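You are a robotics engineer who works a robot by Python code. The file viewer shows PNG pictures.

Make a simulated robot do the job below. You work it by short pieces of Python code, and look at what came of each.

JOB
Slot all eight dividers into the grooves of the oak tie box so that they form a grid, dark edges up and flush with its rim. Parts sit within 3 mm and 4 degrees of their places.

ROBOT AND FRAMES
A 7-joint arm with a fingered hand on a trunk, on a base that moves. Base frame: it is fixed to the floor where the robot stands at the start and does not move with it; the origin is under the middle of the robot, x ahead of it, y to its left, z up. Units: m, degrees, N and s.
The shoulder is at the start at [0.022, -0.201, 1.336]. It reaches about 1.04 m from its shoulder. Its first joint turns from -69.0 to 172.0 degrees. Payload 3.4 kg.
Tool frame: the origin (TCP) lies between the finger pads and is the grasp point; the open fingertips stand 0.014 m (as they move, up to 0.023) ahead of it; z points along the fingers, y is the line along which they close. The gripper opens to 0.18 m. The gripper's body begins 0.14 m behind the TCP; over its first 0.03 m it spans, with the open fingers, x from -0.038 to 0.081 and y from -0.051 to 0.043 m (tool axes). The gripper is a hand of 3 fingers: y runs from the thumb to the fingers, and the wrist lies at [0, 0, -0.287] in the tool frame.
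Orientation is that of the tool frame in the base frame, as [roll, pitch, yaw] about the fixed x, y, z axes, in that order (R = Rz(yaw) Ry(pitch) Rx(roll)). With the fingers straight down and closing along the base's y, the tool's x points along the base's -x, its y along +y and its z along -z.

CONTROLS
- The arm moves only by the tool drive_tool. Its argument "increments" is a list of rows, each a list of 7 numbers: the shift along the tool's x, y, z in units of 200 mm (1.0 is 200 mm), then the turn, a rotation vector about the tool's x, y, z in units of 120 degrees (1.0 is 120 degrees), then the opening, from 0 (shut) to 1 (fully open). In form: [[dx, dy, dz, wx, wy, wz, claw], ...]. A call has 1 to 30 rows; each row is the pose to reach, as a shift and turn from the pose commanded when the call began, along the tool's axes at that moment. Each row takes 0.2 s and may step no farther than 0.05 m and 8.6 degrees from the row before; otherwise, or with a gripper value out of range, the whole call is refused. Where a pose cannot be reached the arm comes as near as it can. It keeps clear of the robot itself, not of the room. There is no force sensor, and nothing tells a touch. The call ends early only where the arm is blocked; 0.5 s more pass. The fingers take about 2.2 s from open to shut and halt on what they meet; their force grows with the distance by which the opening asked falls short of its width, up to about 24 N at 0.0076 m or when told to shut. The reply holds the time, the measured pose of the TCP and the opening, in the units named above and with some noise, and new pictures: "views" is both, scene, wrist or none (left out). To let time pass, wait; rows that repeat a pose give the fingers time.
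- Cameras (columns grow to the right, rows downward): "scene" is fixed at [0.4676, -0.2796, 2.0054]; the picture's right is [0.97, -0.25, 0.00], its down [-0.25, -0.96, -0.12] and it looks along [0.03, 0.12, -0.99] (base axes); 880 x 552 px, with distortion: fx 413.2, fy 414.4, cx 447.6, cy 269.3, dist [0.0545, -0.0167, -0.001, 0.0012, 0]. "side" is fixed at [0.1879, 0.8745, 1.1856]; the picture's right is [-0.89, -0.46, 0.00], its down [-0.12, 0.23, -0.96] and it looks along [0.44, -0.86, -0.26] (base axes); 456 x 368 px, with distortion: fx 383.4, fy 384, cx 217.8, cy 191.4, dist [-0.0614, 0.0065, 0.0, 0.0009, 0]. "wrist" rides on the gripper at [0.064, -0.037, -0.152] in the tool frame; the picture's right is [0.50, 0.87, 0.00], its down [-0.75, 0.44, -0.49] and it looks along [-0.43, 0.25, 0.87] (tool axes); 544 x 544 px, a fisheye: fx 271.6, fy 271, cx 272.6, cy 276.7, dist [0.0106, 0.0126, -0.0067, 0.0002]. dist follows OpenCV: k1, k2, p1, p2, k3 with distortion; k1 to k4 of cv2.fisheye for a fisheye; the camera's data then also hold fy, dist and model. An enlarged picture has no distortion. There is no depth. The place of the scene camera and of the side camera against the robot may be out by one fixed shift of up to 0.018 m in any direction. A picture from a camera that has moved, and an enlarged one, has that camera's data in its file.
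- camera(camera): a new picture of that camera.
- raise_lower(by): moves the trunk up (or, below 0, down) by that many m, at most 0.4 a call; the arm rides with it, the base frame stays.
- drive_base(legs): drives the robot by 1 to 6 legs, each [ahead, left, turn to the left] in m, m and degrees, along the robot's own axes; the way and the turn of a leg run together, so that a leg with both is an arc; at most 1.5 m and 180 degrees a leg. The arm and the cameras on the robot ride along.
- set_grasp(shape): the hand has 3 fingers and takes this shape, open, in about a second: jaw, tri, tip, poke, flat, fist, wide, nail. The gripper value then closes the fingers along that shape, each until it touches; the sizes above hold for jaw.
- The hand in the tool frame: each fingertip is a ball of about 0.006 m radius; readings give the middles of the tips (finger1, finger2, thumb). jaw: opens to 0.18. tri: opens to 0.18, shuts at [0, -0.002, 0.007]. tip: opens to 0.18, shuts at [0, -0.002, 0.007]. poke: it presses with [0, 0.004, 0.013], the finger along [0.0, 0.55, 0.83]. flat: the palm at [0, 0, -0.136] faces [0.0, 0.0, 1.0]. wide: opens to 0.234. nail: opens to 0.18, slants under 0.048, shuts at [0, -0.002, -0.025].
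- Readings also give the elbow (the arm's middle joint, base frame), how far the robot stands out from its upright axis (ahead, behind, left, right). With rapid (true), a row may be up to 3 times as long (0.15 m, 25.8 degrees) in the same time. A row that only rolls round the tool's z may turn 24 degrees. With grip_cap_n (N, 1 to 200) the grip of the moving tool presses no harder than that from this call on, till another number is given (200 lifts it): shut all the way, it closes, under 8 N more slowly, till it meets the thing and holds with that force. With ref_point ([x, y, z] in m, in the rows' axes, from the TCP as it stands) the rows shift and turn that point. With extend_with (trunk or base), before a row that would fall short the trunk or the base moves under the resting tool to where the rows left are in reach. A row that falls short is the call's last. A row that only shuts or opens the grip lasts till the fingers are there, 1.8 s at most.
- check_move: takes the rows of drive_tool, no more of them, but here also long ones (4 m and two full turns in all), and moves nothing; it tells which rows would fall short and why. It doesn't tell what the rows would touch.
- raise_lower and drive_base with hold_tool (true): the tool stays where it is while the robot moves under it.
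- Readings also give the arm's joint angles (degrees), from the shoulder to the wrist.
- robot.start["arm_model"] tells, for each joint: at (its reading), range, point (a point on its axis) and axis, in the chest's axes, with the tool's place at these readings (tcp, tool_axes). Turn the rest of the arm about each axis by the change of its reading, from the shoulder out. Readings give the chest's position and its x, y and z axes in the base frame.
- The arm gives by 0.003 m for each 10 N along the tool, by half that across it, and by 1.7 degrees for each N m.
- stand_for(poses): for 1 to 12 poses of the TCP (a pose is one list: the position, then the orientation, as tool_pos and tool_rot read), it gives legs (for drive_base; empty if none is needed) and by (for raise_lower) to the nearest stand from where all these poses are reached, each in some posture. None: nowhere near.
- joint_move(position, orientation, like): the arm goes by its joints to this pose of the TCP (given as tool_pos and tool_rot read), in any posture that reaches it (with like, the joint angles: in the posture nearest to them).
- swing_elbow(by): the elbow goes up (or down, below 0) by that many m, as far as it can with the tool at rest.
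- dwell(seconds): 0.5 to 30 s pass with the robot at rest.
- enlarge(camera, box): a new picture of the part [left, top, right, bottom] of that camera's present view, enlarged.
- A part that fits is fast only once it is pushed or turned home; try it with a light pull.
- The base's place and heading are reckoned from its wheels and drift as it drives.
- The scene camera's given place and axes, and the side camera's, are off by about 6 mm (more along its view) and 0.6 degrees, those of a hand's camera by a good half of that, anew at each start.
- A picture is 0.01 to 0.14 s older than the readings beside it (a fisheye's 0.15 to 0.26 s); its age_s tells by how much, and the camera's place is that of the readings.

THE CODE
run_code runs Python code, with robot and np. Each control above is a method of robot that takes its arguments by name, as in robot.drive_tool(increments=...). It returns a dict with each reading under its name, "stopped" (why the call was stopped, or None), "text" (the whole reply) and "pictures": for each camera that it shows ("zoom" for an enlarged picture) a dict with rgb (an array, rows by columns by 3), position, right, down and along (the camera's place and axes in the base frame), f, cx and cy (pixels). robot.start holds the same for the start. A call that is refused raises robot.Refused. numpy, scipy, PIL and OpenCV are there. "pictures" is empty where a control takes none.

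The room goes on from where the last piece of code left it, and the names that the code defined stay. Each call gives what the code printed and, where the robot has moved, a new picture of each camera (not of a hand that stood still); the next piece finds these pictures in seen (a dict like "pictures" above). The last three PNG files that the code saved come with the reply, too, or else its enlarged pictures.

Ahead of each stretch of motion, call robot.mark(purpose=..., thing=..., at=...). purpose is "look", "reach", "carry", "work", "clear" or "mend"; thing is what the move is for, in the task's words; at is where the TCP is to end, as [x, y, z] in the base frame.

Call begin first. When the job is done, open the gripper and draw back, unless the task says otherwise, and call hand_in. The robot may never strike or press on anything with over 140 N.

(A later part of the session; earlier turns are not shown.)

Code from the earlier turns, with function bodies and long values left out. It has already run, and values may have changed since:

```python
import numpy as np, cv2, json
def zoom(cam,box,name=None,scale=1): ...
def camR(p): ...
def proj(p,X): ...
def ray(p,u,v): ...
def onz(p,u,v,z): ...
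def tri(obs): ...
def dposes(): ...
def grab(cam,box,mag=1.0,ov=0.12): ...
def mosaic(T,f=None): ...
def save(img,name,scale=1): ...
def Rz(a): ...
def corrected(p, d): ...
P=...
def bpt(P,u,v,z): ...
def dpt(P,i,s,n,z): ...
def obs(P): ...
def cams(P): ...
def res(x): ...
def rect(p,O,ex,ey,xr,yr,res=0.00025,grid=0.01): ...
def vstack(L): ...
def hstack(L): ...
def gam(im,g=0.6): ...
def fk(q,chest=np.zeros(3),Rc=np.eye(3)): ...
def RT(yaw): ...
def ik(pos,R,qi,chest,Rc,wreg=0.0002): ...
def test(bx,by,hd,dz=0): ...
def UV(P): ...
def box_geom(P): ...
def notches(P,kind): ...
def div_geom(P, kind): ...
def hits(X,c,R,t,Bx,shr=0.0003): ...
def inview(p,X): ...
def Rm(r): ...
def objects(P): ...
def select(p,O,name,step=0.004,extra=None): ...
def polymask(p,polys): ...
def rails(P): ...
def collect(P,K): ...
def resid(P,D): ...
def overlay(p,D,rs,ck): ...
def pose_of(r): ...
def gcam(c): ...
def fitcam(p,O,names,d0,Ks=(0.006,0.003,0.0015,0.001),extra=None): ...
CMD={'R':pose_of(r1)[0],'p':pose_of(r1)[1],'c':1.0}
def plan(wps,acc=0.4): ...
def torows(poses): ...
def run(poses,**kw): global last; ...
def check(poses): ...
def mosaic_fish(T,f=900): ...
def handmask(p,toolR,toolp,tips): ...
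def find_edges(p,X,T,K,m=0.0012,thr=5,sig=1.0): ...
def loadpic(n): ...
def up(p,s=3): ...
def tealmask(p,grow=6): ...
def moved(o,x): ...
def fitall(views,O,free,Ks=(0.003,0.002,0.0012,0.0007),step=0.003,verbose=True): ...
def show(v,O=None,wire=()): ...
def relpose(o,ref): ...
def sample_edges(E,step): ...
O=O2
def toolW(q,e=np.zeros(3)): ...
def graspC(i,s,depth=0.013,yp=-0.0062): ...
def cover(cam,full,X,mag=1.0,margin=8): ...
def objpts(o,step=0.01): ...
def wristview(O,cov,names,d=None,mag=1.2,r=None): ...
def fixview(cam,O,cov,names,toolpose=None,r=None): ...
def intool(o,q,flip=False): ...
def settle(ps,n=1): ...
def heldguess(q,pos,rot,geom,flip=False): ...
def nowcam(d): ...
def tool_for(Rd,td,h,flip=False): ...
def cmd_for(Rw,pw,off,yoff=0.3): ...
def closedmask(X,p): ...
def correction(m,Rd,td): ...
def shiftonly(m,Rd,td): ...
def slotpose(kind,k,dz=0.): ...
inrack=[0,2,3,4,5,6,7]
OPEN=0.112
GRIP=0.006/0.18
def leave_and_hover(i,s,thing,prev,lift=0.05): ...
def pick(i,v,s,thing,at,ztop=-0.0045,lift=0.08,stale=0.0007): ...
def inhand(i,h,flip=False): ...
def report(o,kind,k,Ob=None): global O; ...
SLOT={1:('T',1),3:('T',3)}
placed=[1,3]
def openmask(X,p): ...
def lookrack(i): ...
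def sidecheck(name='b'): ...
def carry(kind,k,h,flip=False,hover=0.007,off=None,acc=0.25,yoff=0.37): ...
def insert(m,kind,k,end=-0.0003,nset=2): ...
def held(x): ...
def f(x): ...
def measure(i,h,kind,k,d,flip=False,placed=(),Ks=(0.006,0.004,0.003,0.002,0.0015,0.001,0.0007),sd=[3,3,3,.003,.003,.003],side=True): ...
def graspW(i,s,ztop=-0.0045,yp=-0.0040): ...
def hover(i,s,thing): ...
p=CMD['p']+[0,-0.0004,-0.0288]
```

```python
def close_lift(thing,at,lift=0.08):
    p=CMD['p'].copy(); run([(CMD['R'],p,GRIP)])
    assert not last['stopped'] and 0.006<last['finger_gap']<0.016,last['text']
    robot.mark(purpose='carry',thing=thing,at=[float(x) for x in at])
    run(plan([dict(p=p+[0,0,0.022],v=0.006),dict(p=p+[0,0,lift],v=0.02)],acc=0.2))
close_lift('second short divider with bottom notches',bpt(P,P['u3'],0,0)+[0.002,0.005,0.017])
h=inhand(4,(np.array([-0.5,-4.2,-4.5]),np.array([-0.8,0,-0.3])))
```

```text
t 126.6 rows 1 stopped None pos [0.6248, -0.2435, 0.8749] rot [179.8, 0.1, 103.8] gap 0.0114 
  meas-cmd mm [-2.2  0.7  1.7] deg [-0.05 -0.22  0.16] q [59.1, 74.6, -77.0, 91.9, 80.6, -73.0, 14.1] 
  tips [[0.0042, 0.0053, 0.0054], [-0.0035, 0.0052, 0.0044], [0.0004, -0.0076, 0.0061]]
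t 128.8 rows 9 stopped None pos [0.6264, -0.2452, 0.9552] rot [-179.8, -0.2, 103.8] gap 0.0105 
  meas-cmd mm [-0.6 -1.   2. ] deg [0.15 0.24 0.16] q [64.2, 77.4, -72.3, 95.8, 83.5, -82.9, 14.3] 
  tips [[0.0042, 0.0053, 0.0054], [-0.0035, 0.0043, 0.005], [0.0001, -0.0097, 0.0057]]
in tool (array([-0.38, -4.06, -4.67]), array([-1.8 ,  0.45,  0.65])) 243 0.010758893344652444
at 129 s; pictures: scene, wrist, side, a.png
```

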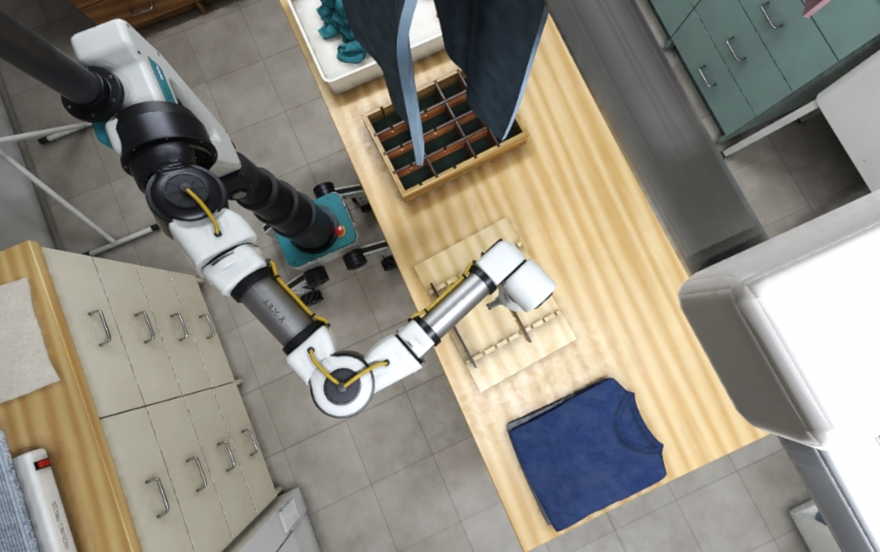

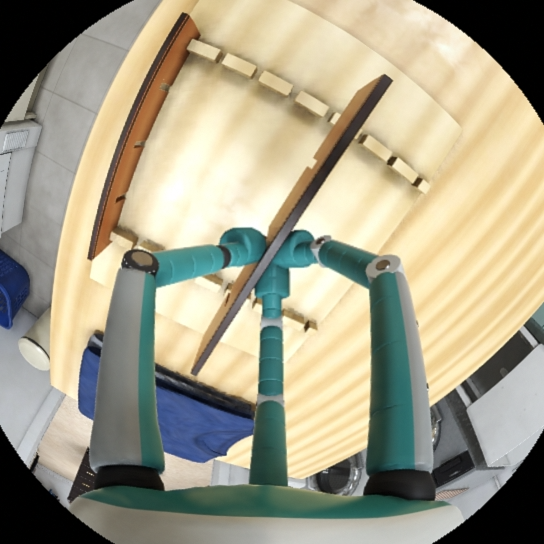

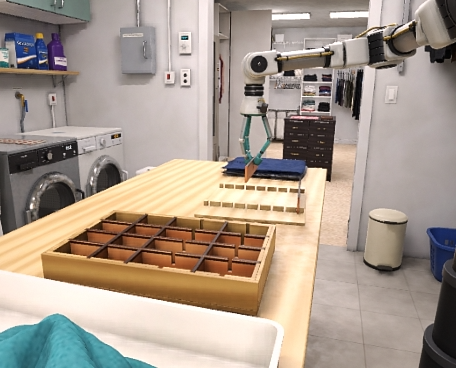

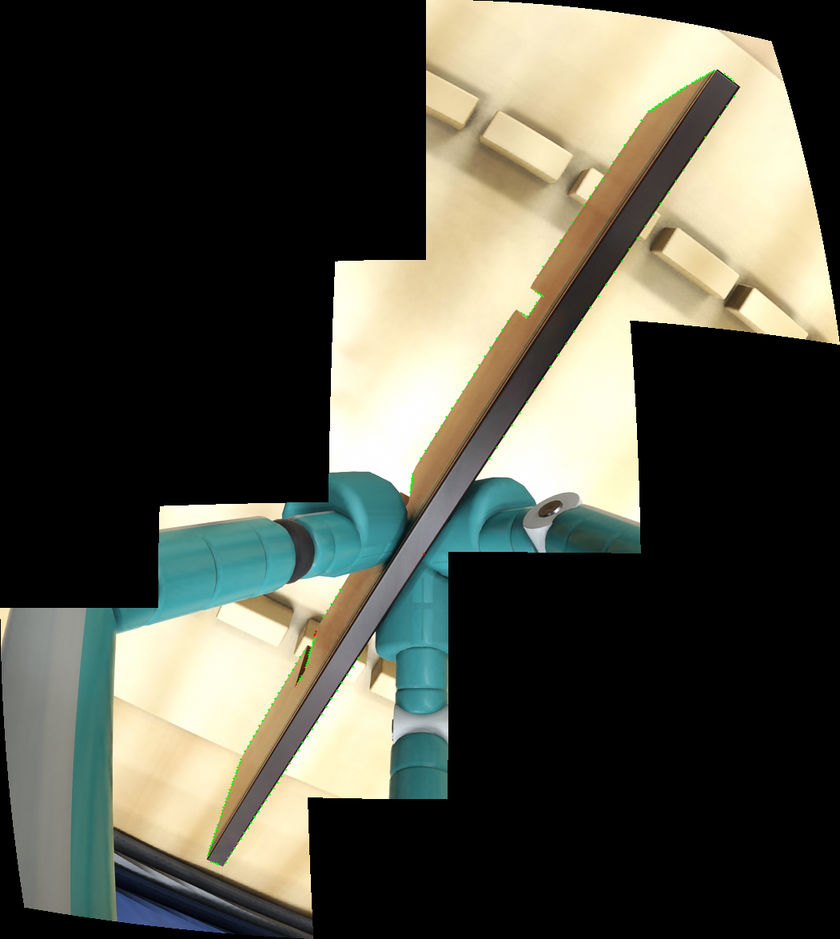

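```python
SLOT[4]=('B',2)
carry('B',2,h,hover=0.006,acc=0.22,off=[-0.0025,-0.0047,0.0035],yoff=0.45)
h=inhand(4,h)
m=measure(4,h,'B',2,[0,-0.1,0.25,0,-0.005,0.002],placed=placed)
```

```text
every row is in reach
fingertips at the last pose, as now bent (base frame): [[0.57, 0.273, 0.927], [0.572, 0.266, 0.927], [0.557, 0.266, 0.926]]
t 133.1 rows 21 stopped None pos [0.5672, 0.2688, 0.9315] rot [-178.3, 0.2, 103.3] gap 0.0105 
  meas-cmd mm [-2.1  0.5  1. ] deg [ 0.26 -0.05  0.36] q [68.2, 29.3, -80.5, 107.1, 72.5, -94.8, 72.5] 
  tips [[0.0042, 0.0053, 0.0054], [-0.0035, 0.0043, 0.005], [0.0001, -0.0097, 0.0057]]
in tool (array([-0.64, -4.14, -4.74]), array([-1.91,  0.59,  0.62])) 242 0.06341094281892641
 view 0 d [-0.116   0.0017  0.2877 -0.0011 -0.0046  0.0024] [('box', 1028, 0.04), (4, 240, 0.1)]
in tool (array([-0.51, -4.16, -4.05]), array([-2.05,  0.25,  0.65]))
  vs slot (array([-0.09,  1.16, 55.29]), array([-0.33, -0.06,  0.26])) ends [array([-0.02,  1.43, 55.42]), array([-0.04,  0.31, 55.17])]
TCP-CMD [-0.0035 -0.0048  0.0034] [ 0.2722 -0.019   0.7122]
side check
  vs slot (array([-0.09,  0.82, 55.1 ]), array([-0.15, -0.46,  0.26])) ends [array([ 0.32,  1.25, 56.1 ]), array([ 0.32,  0.11, 54.11])]
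at 133 s; pictures: scene, wrist, side, a.png, b.png
```

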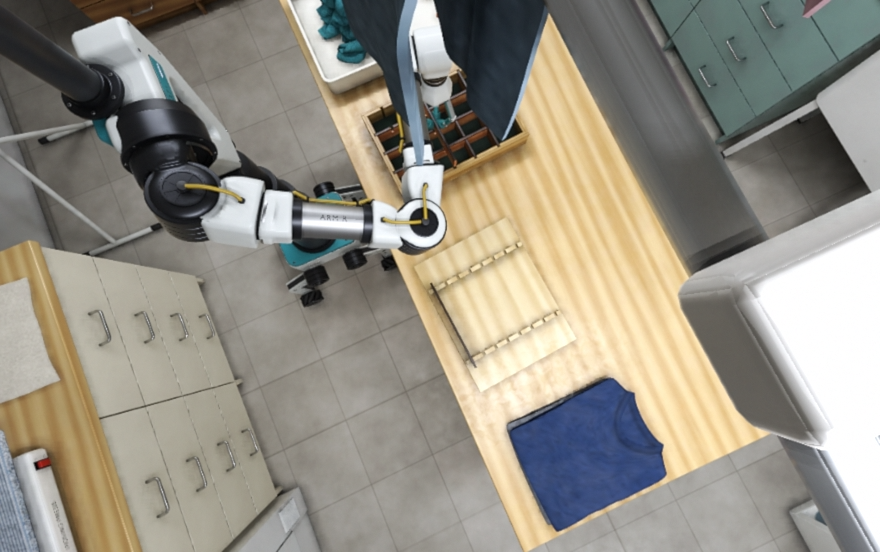

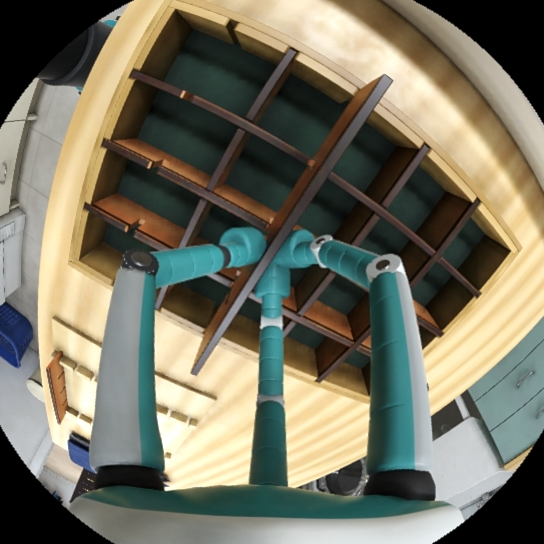

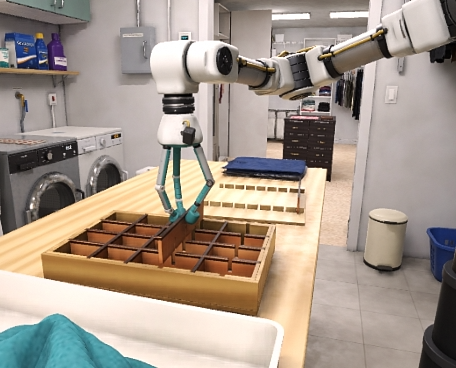

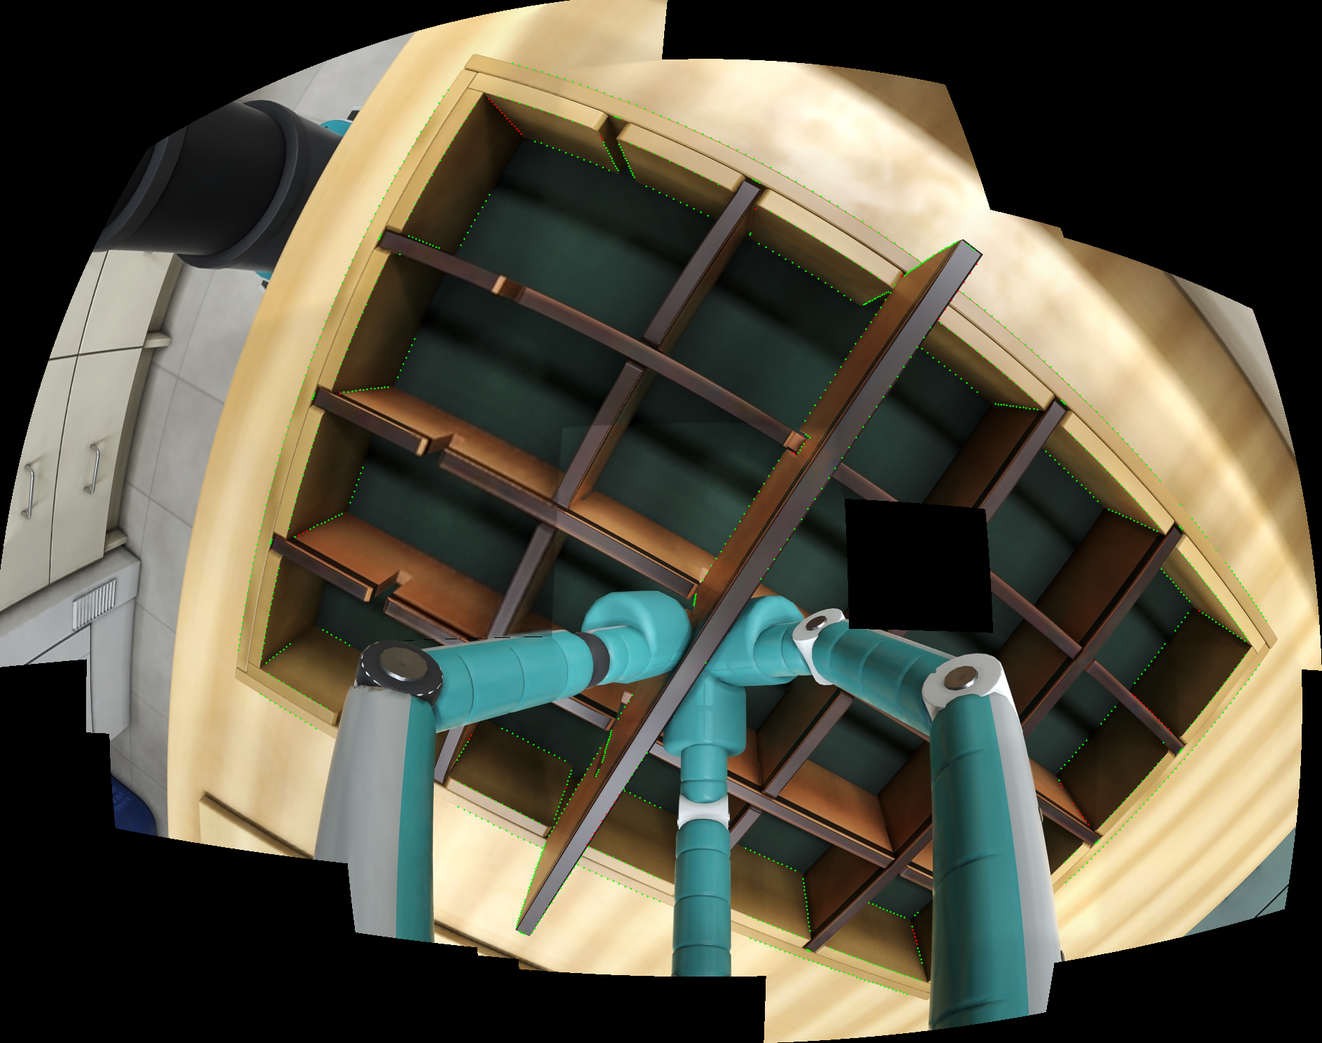

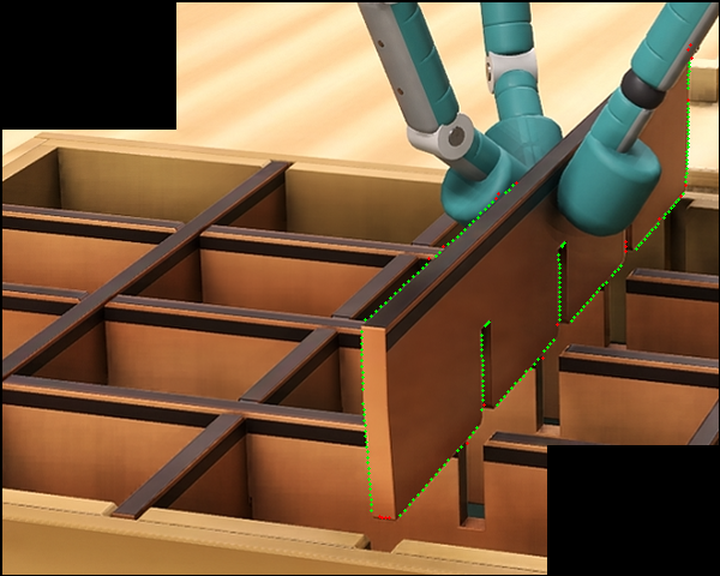

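```python
def insertB(m,k,end=0.021):
    z0=relpose(m['pose'],slotpose('B',k))[0][2]/1000
    R,p=correction(m,*slotpose('B',k,z0)); dn=lambda z:p+[0,0,z-z0]
    w=[dict(p=dn(z0-0.001),R=R,v=0.002),dict(p=dn(0.051),v=0.003),dict(p=dn(0.045),v=0.004),dict(p=dn(0.029),v=0.008),dict(p=dn(end),v=0.003)]
    return run(settle(plan(w),1))
insertB(m,2)
m=measure(4,m['h'],'B',2,m['d'],placed=placed)
```

```text
t 135.3 rows 10 stopped None pos [0.5672, 0.2688, 0.8984] rot [-177.9, 0.6, 102.7] gap 0.0105 
  meas-cmd mm [-3.2  0.2  2.2] deg [-0.09 -0.05  0.02] q [65.8, 28.4, -82.1, 104.4, 69.7, -92.6, 71.6] 
  tips [[0.0042, 0.0053, 0.0054], [-0.0035, 0.0043, 0.005], [0.0001, -0.0097, 0.0057]]
 view 0 d [-0.1209 -0.0553  0.2673  0.0001 -0.0042  0.0046] [('box', 987, 0.04), (4, 190, 0.05)]
in tool (array([ 1.79, -3.77, -2.38]), array([-2.03, -1.34,  0.67]))
  vs slot (array([ 2.4 ,  0.01, 20.85]), array([-0.01,  1.91, -0.22])) ends [array([ 0.67, -0.47, 16.71]), array([ 0.81,  0.48, 25.05])]
TCP-CMD [-0.0039 -0.0048  0.005 ] [-0.0306 -0.1091  0.4827]
side check
  vs slot (array([ 2.45,  0.3 , 22.38]), array([ 1.81, -0.18,  0.03])) ends [array([ 2.6 ,  1.94, 22.78]), array([ 2.61,  1.84, 22.03])]
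at 135 s; pictures: scene, wrist, side, a.png, b.png
```

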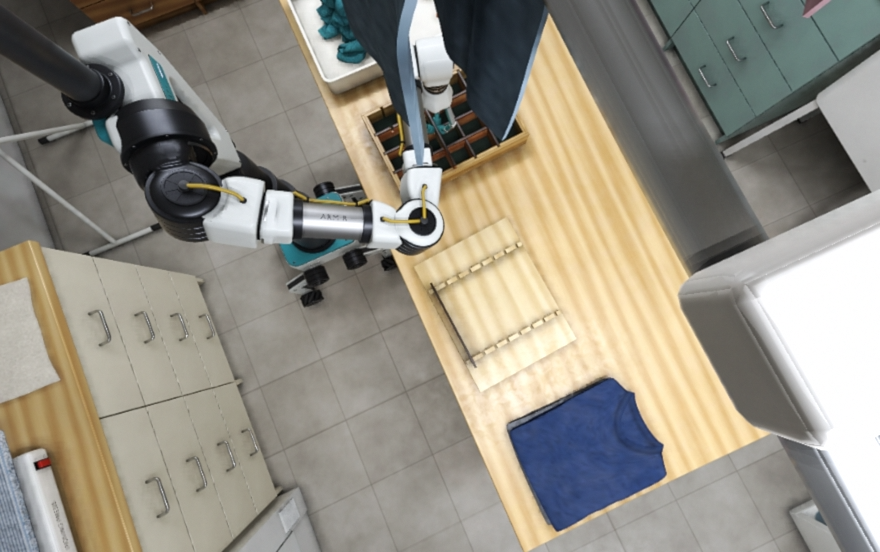

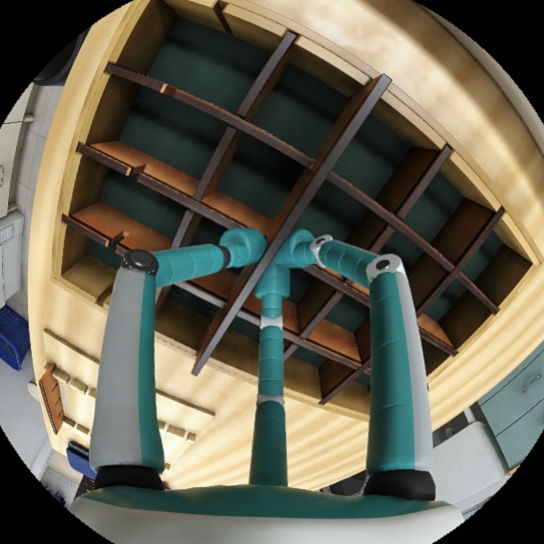

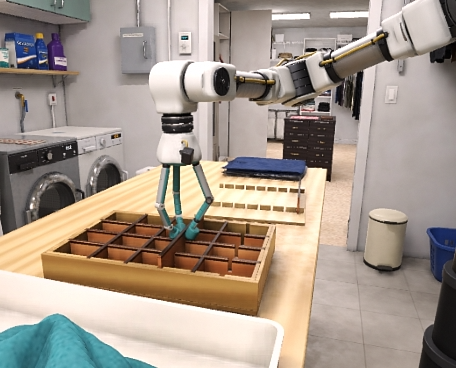

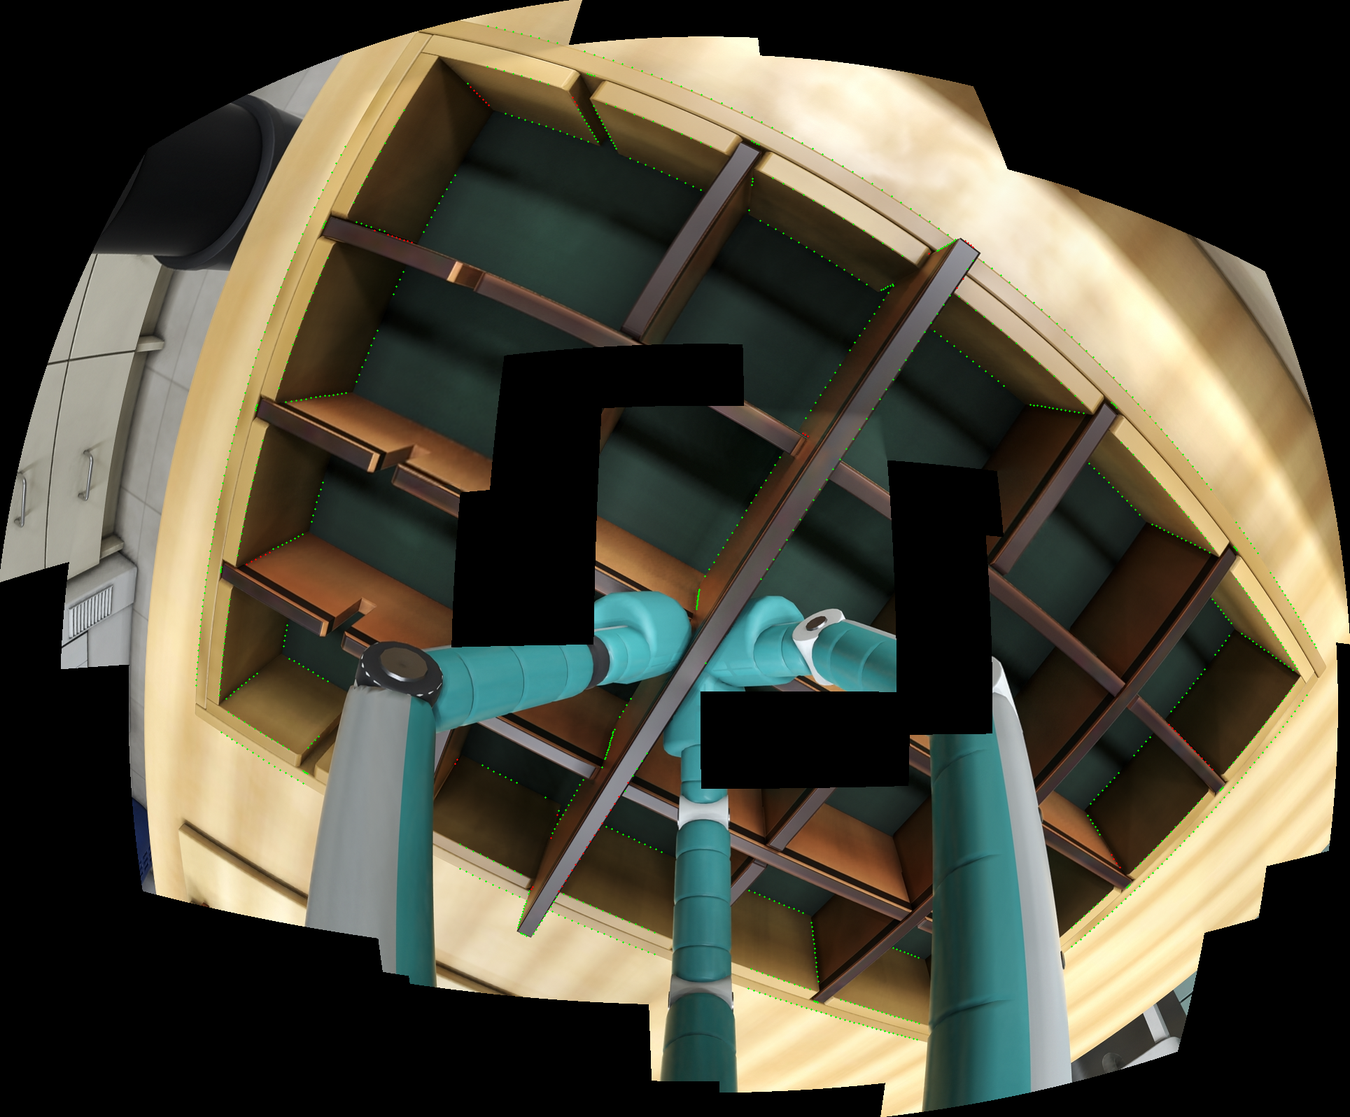

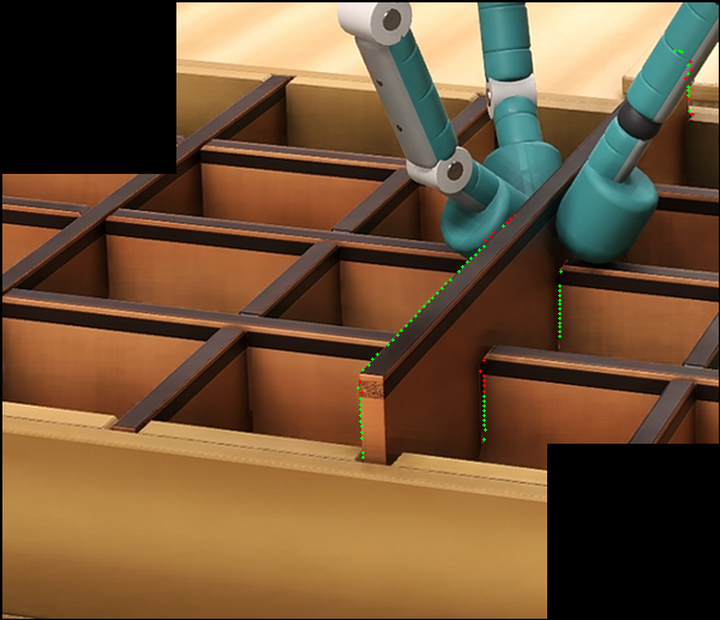

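```python
robot.mark(purpose='clear',thing='second short divider with bottom notches',at=[float(x) for x in CMD['p']+[0,0,0.03]])
run([(CMD['R'],CMD['p'],OPEN)])
O[4]=(*slotpose('B',2),O[4][2]); placed.append(4); inrack.remove(4)
save(mosaic(grab('side',[120,200,230,285]))['rgb'],'a',1.8)
```

```text
t 136.6 rows 1 stopped None pos [0.5674, 0.2689, 0.8986] rot [-178.1, 0.4, 102.8] gap 0.0199 
  meas-cmd mm [-3.   0.3  2.4] deg [ 0.15 -0.2   0.12] q [65.8, 28.5, -82.0, 104.5, 69.7, -92.6, 71.6] 
  tips [[0.014, 0.0078, 0.0079], [-0.0129, 0.0078, 0.0067], [-0.0002, -0.016, 0.0069]]
at 137 s; pictures: scene, wrist, side, a.png
```

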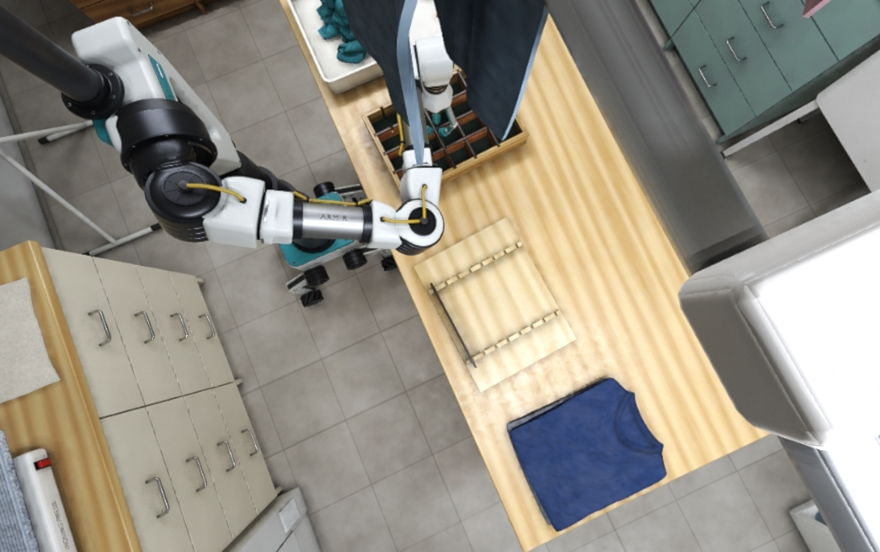

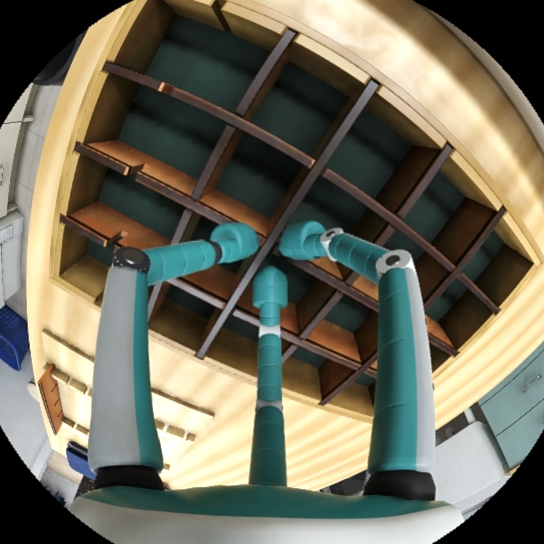

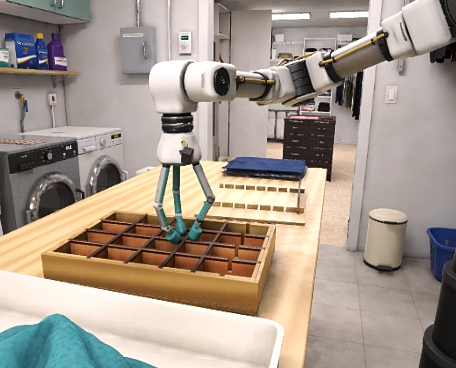

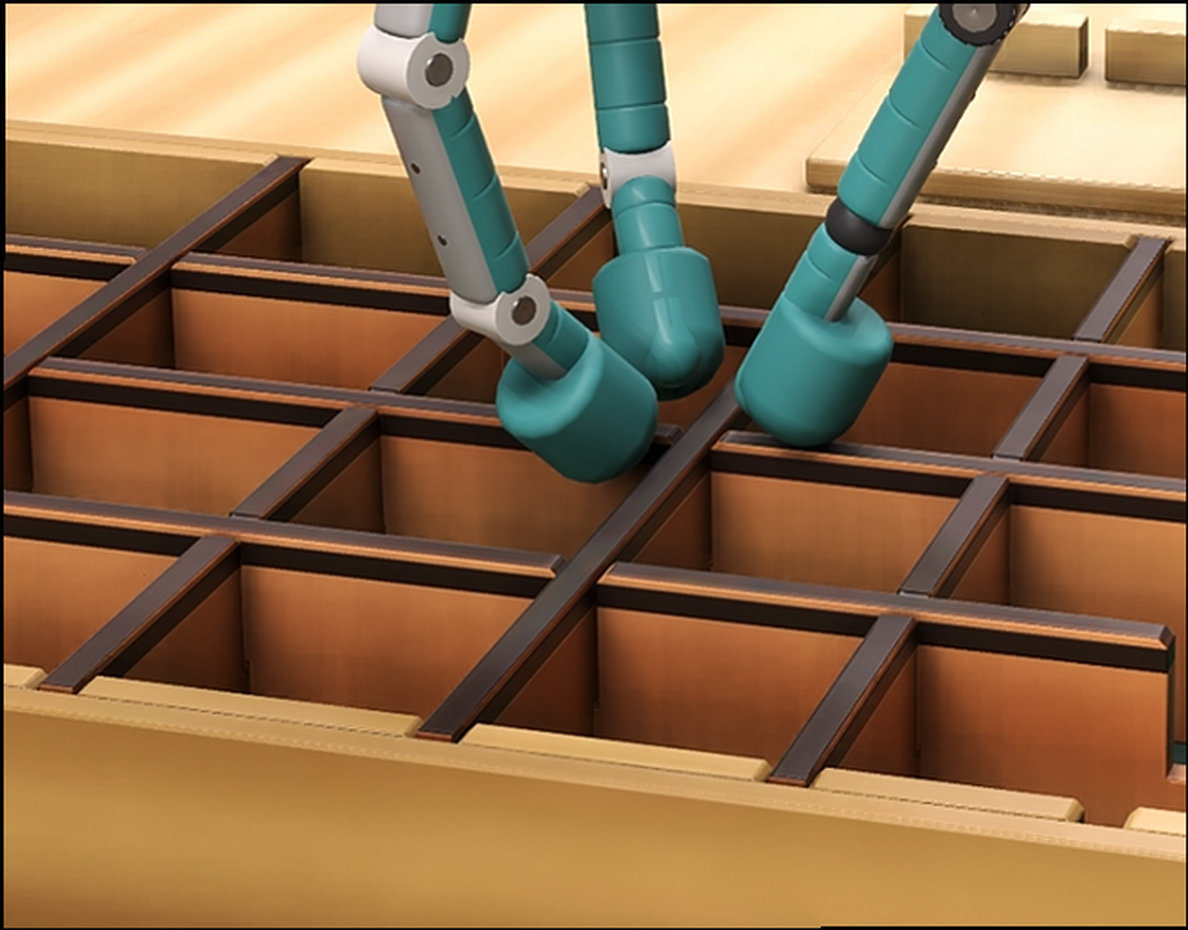

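```python
hover(0,0.0,'last short divider with bottom notches')
v=lookrack(0)
```

```text
t 140.6 rows 19 stopped None pos [0.4783, -0.2815, 0.9046] rot [179.9, 0.1, 103.8] gap 0.0204 
  meas-cmd mm [-1.8 -1.1  2.5] deg [-0.07 -0.12  0.16] q [56.5, 97.5, -82.5, 116.3, 81.3, -64.9, 17.4] 
  tips [[0.0143, 0.008, 0.0067], [-0.014, 0.0078, 0.0063], [-0.0002, -0.016, 0.0069]]
 view 0 d [-0.1013  0.1478  0.2066  0.0026 -0.0029  0.0046] [(0, 200, 0.04)]
in tool (array([ 0.12, -3.09, 27.65]), array([-0.03,  0.02,  0.18])) TCP-CMD [-0.0005 -0.0033  0.0054] TCP-read [ 0.0014 -0.0022  0.0029]
at 141 s; pictures: scene, wrist, side, a.png
```

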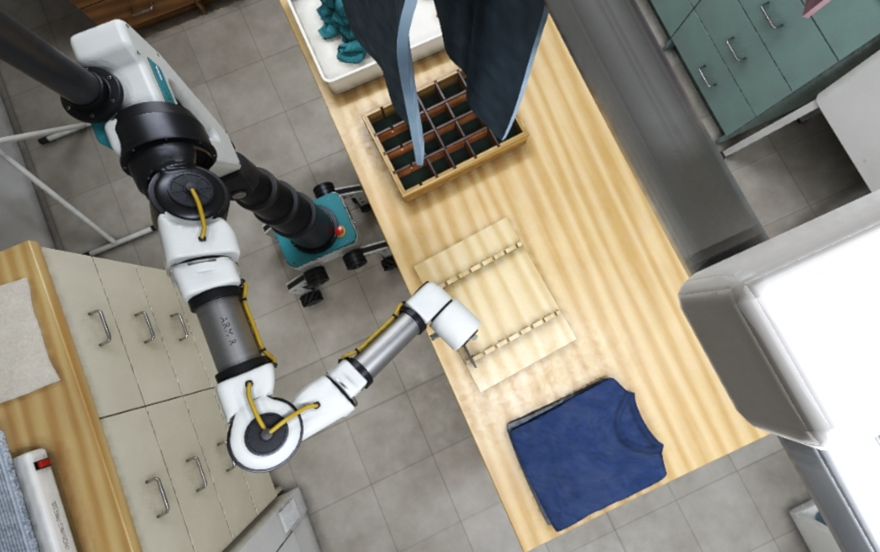

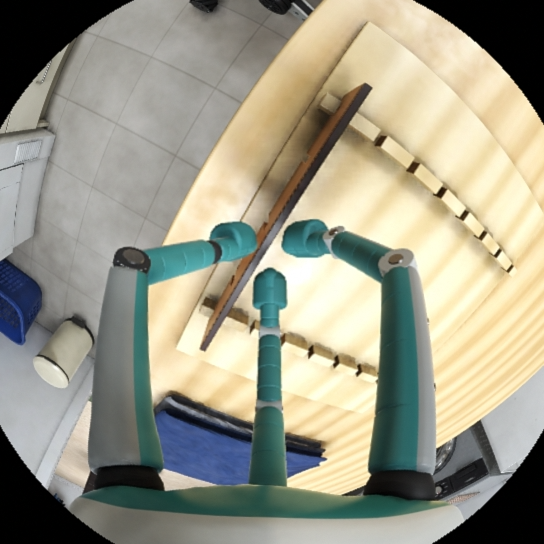

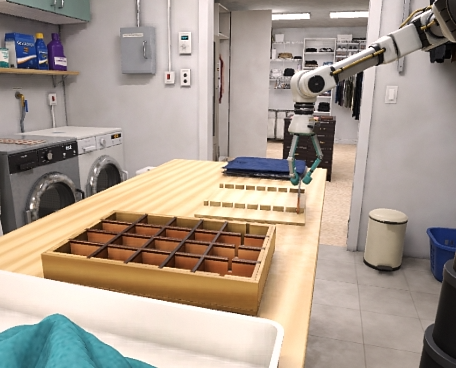

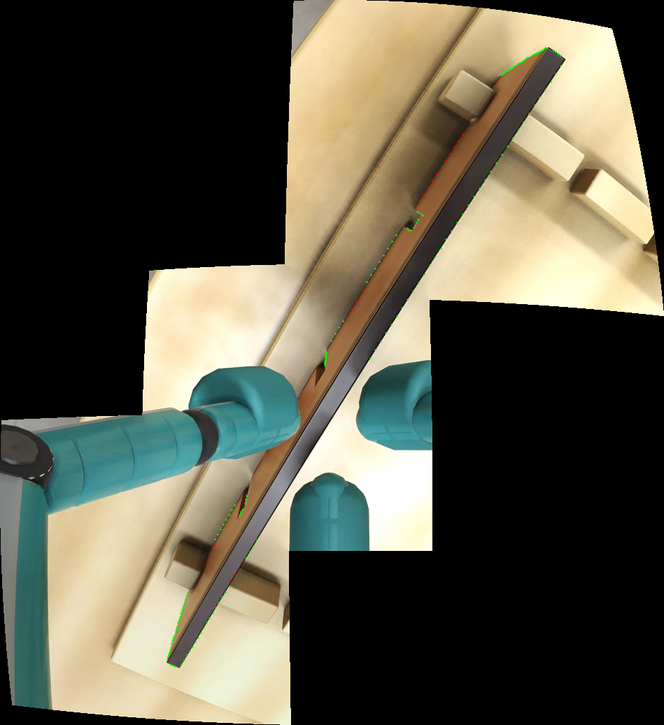

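```python
p=CMD['p']+CMD['R'][:,1]*0.0006+CMD['R'][:,0]*0.0003+[0,0,-0.0286]
run(settle(plan([dict(p=p,v=0.01)]),1))
v=lookrack(0)
```

```text
t 141.8 rows 5 stopped None pos [0.4788, -0.2791, 0.8764] rot [179.9, 0.1, 103.8] gap 0.0204 
  meas-cmd mm [-1.8  0.8  2.9] deg [-0.07 -0.12  0.16] q [54.4, 95.6, -84.3, 114.5, 79.2, -61.4, 18.3] 
  tips [[0.0143, 0.008, 0.0067], [-0.014, 0.0078, 0.0063], [-0.0002, -0.016, 0.0069]]
 view 0 d [-0.0643  0.1511  0.3377  0.0036 -0.0038  0.0033] [(0, 202, 0.03)]
in tool (array([-0.02, -4.71, -0.73]), array([-0.02,  0.05,  0.15])) TCP-CMD [ 0.0005 -0.0032  0.0056] TCP-read [ 0.0023 -0.0041  0.0027]
at 142 s; pictures: scene, wrist, side, a.png
```

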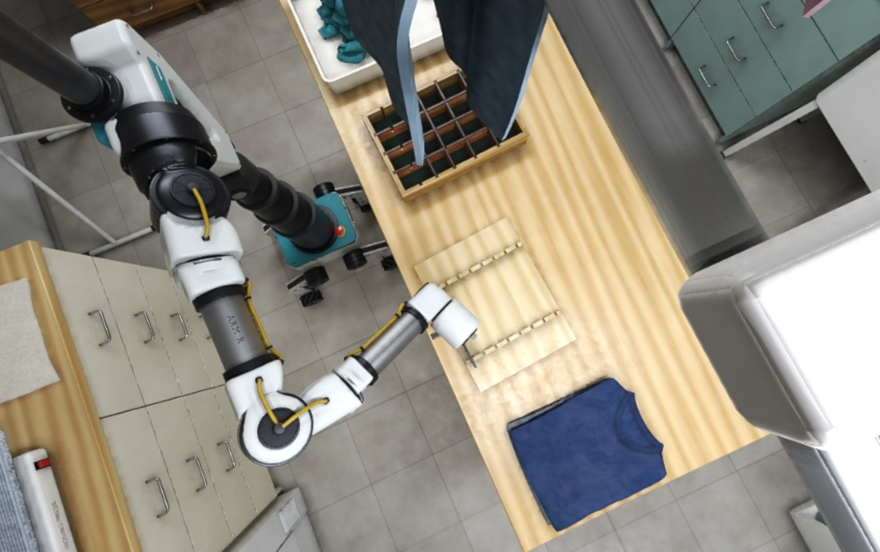

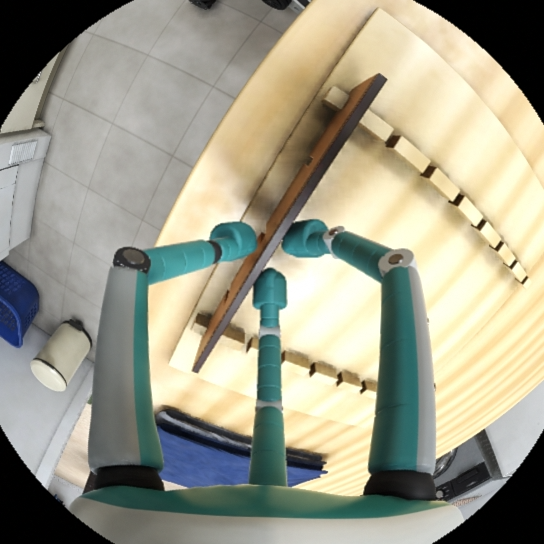

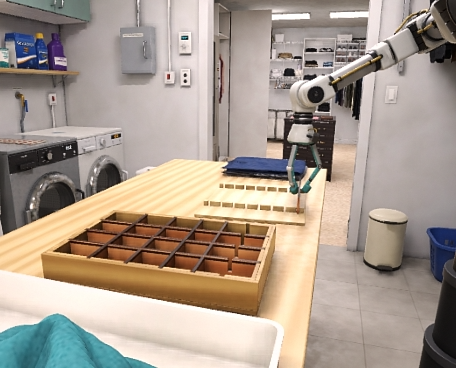

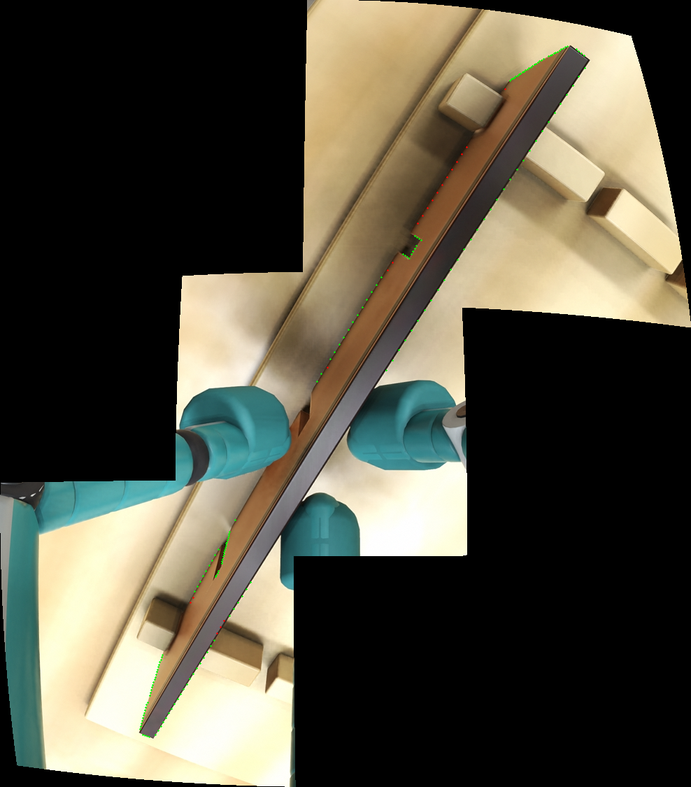

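```python
close_lift('last short divider with bottom notches',bpt(P,P['u1'],0,0)+[0.002,0.005,0.017])
h=inhand(0,(np.array([-0.4,-4.3,-4.2]),np.array([-1.0,0,0])))
```

```text
t 143.1 rows 1 stopped None pos [0.4792, -0.28, 0.8753] rot [179.9, 0.1, 103.8] gap 0.0108 
  meas-cmd mm [-1.4 -0.1  1.8] deg [-0.07 -0.12  0.16] q [54.4, 95.5, -84.3, 114.5, 79.2, -61.4, 18.4] 
  tips [[0.0034, 0.0038, 0.005], [-0.0038, 0.0041, 0.0041], [0.0008, -0.0093, 0.0065]]
t 145.4 rows 9 stopped None pos [0.478, -0.2799, 0.9553] rot [-179.9, -0.2, 103.9] gap 0.0112 
  meas-cmd mm [-2.6  0.   1.8] deg [0.17 0.14 0.26] q [58.1, 100.2, -76.4, 118.6, 85.8, -71.6, 16.1] 
  tips [[0.0037, 0.0052, 0.0045], [-0.0041, 0.0047, 0.0053], [0.0008, -0.0093, 0.0065]]
in tool (array([-0.09, -3.97, -4.66]), array([-0.62,  0.58, -0.26])) 239 0.010054809934312323
at 145 s; pictures: scene, wrist, side, a.png
```

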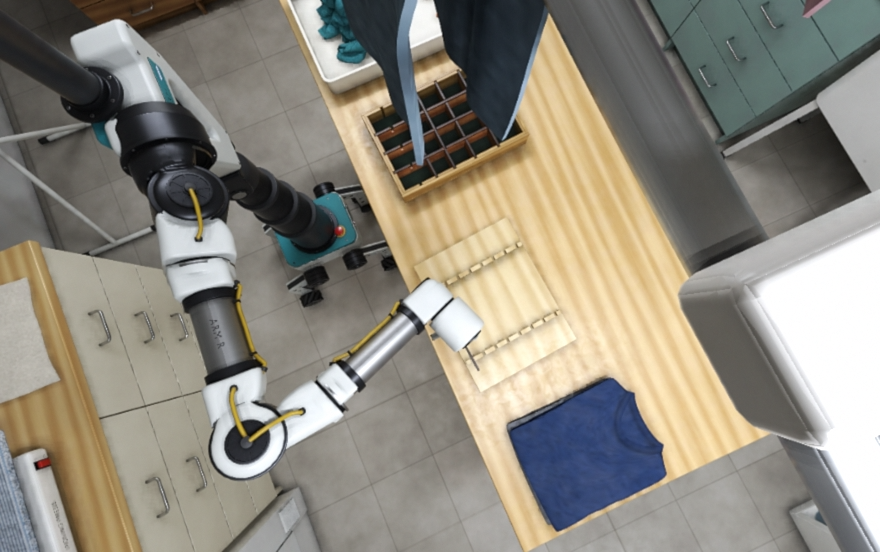

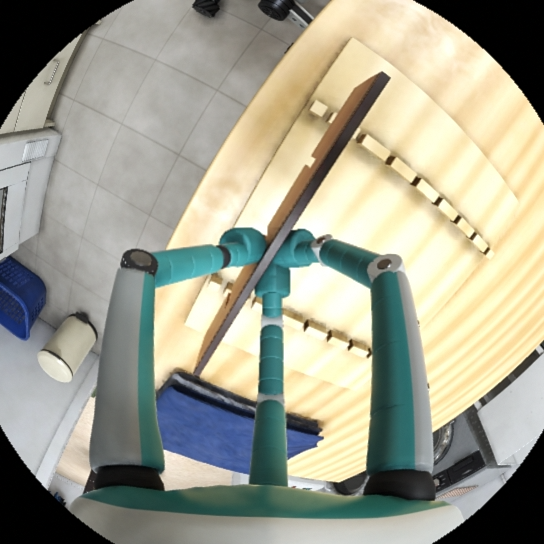

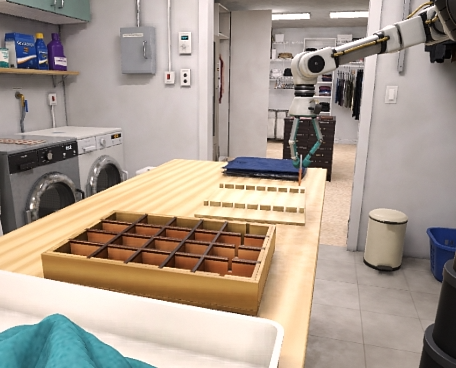

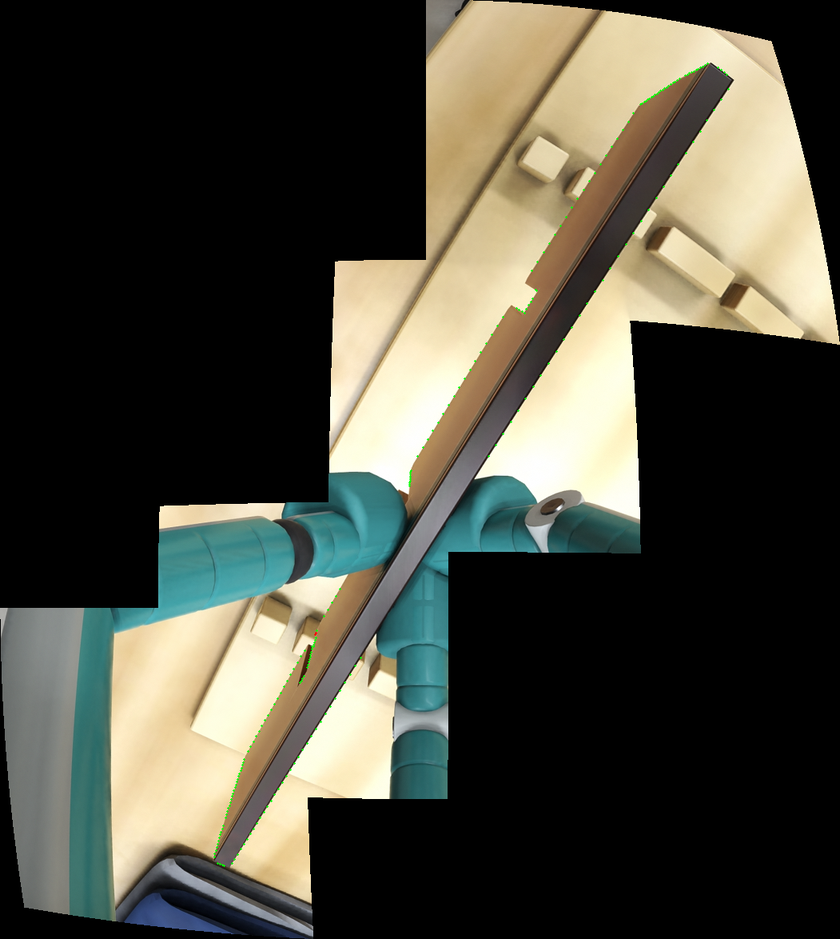

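```python
SLOT[0]=('B',0)
carry('B',0,h,hover=0.006,acc=0.22,off=[-0.0028,-0.005,0.0035],yoff=0.55)
m=measure(0,h,'B',0,[0,-0.1,0.25,0,-0.005,0.002],placed=placed,sd=[1,0.5,1,.0007,.001,.001])
```

```text
every row is in reach
fingertips at the last pose, as now bent (base frame): [[0.466, 0.249, 0.927], [0.467, 0.241, 0.927], [0.453, 0.242, 0.926]]
t 150.7 rows 21 stopped None pos [0.4622, 0.2444, 0.9331] rot [-179.4, 0.5, 102.4] gap 0.0113 
  meas-cmd mm [-2.6 -0.1  2.5] deg [ 0.08 -0.    0.47] q [63.8, 35.5, -81.7, 127.9, 68.9, -97.9, 87.4] 
  tips [[0.0037, 0.0043, 0.0039], [-0.0037, 0.0044, 0.005], [0.0008, -0.0093, 0.0065]]
 view 0 d [-0.0603  0.0237  0.2675  0.0008 -0.0049  0.0014] [('box', 924, 0.05), (0, 237, 0.04)]
in tool (array([-0.43, -3.93, -4.62]), array([-0.77,  0.81, -0.34]))
  vs slot (array([-0.78, -0.24, 55.42]), array([-0.02, -0.22,  0.24])) ends [array([-0.58,  0.26, 55.9 ]), array([-0.58, -0.78, 54.93])]
TCP-CMD [-0.0025 -0.0054  0.0029] [-0.0317  0.1247  0.7103]
side check
  vs slot (array([-0.78,  0.09, 55.63]), array([-0.26, -0.03,  0.14])) ends [array([-0.75,  0.16, 55.69]), array([-0.75, -0.43, 55.56])]
at 151 s; pictures: scene, wrist, side, a.png, b.png
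```

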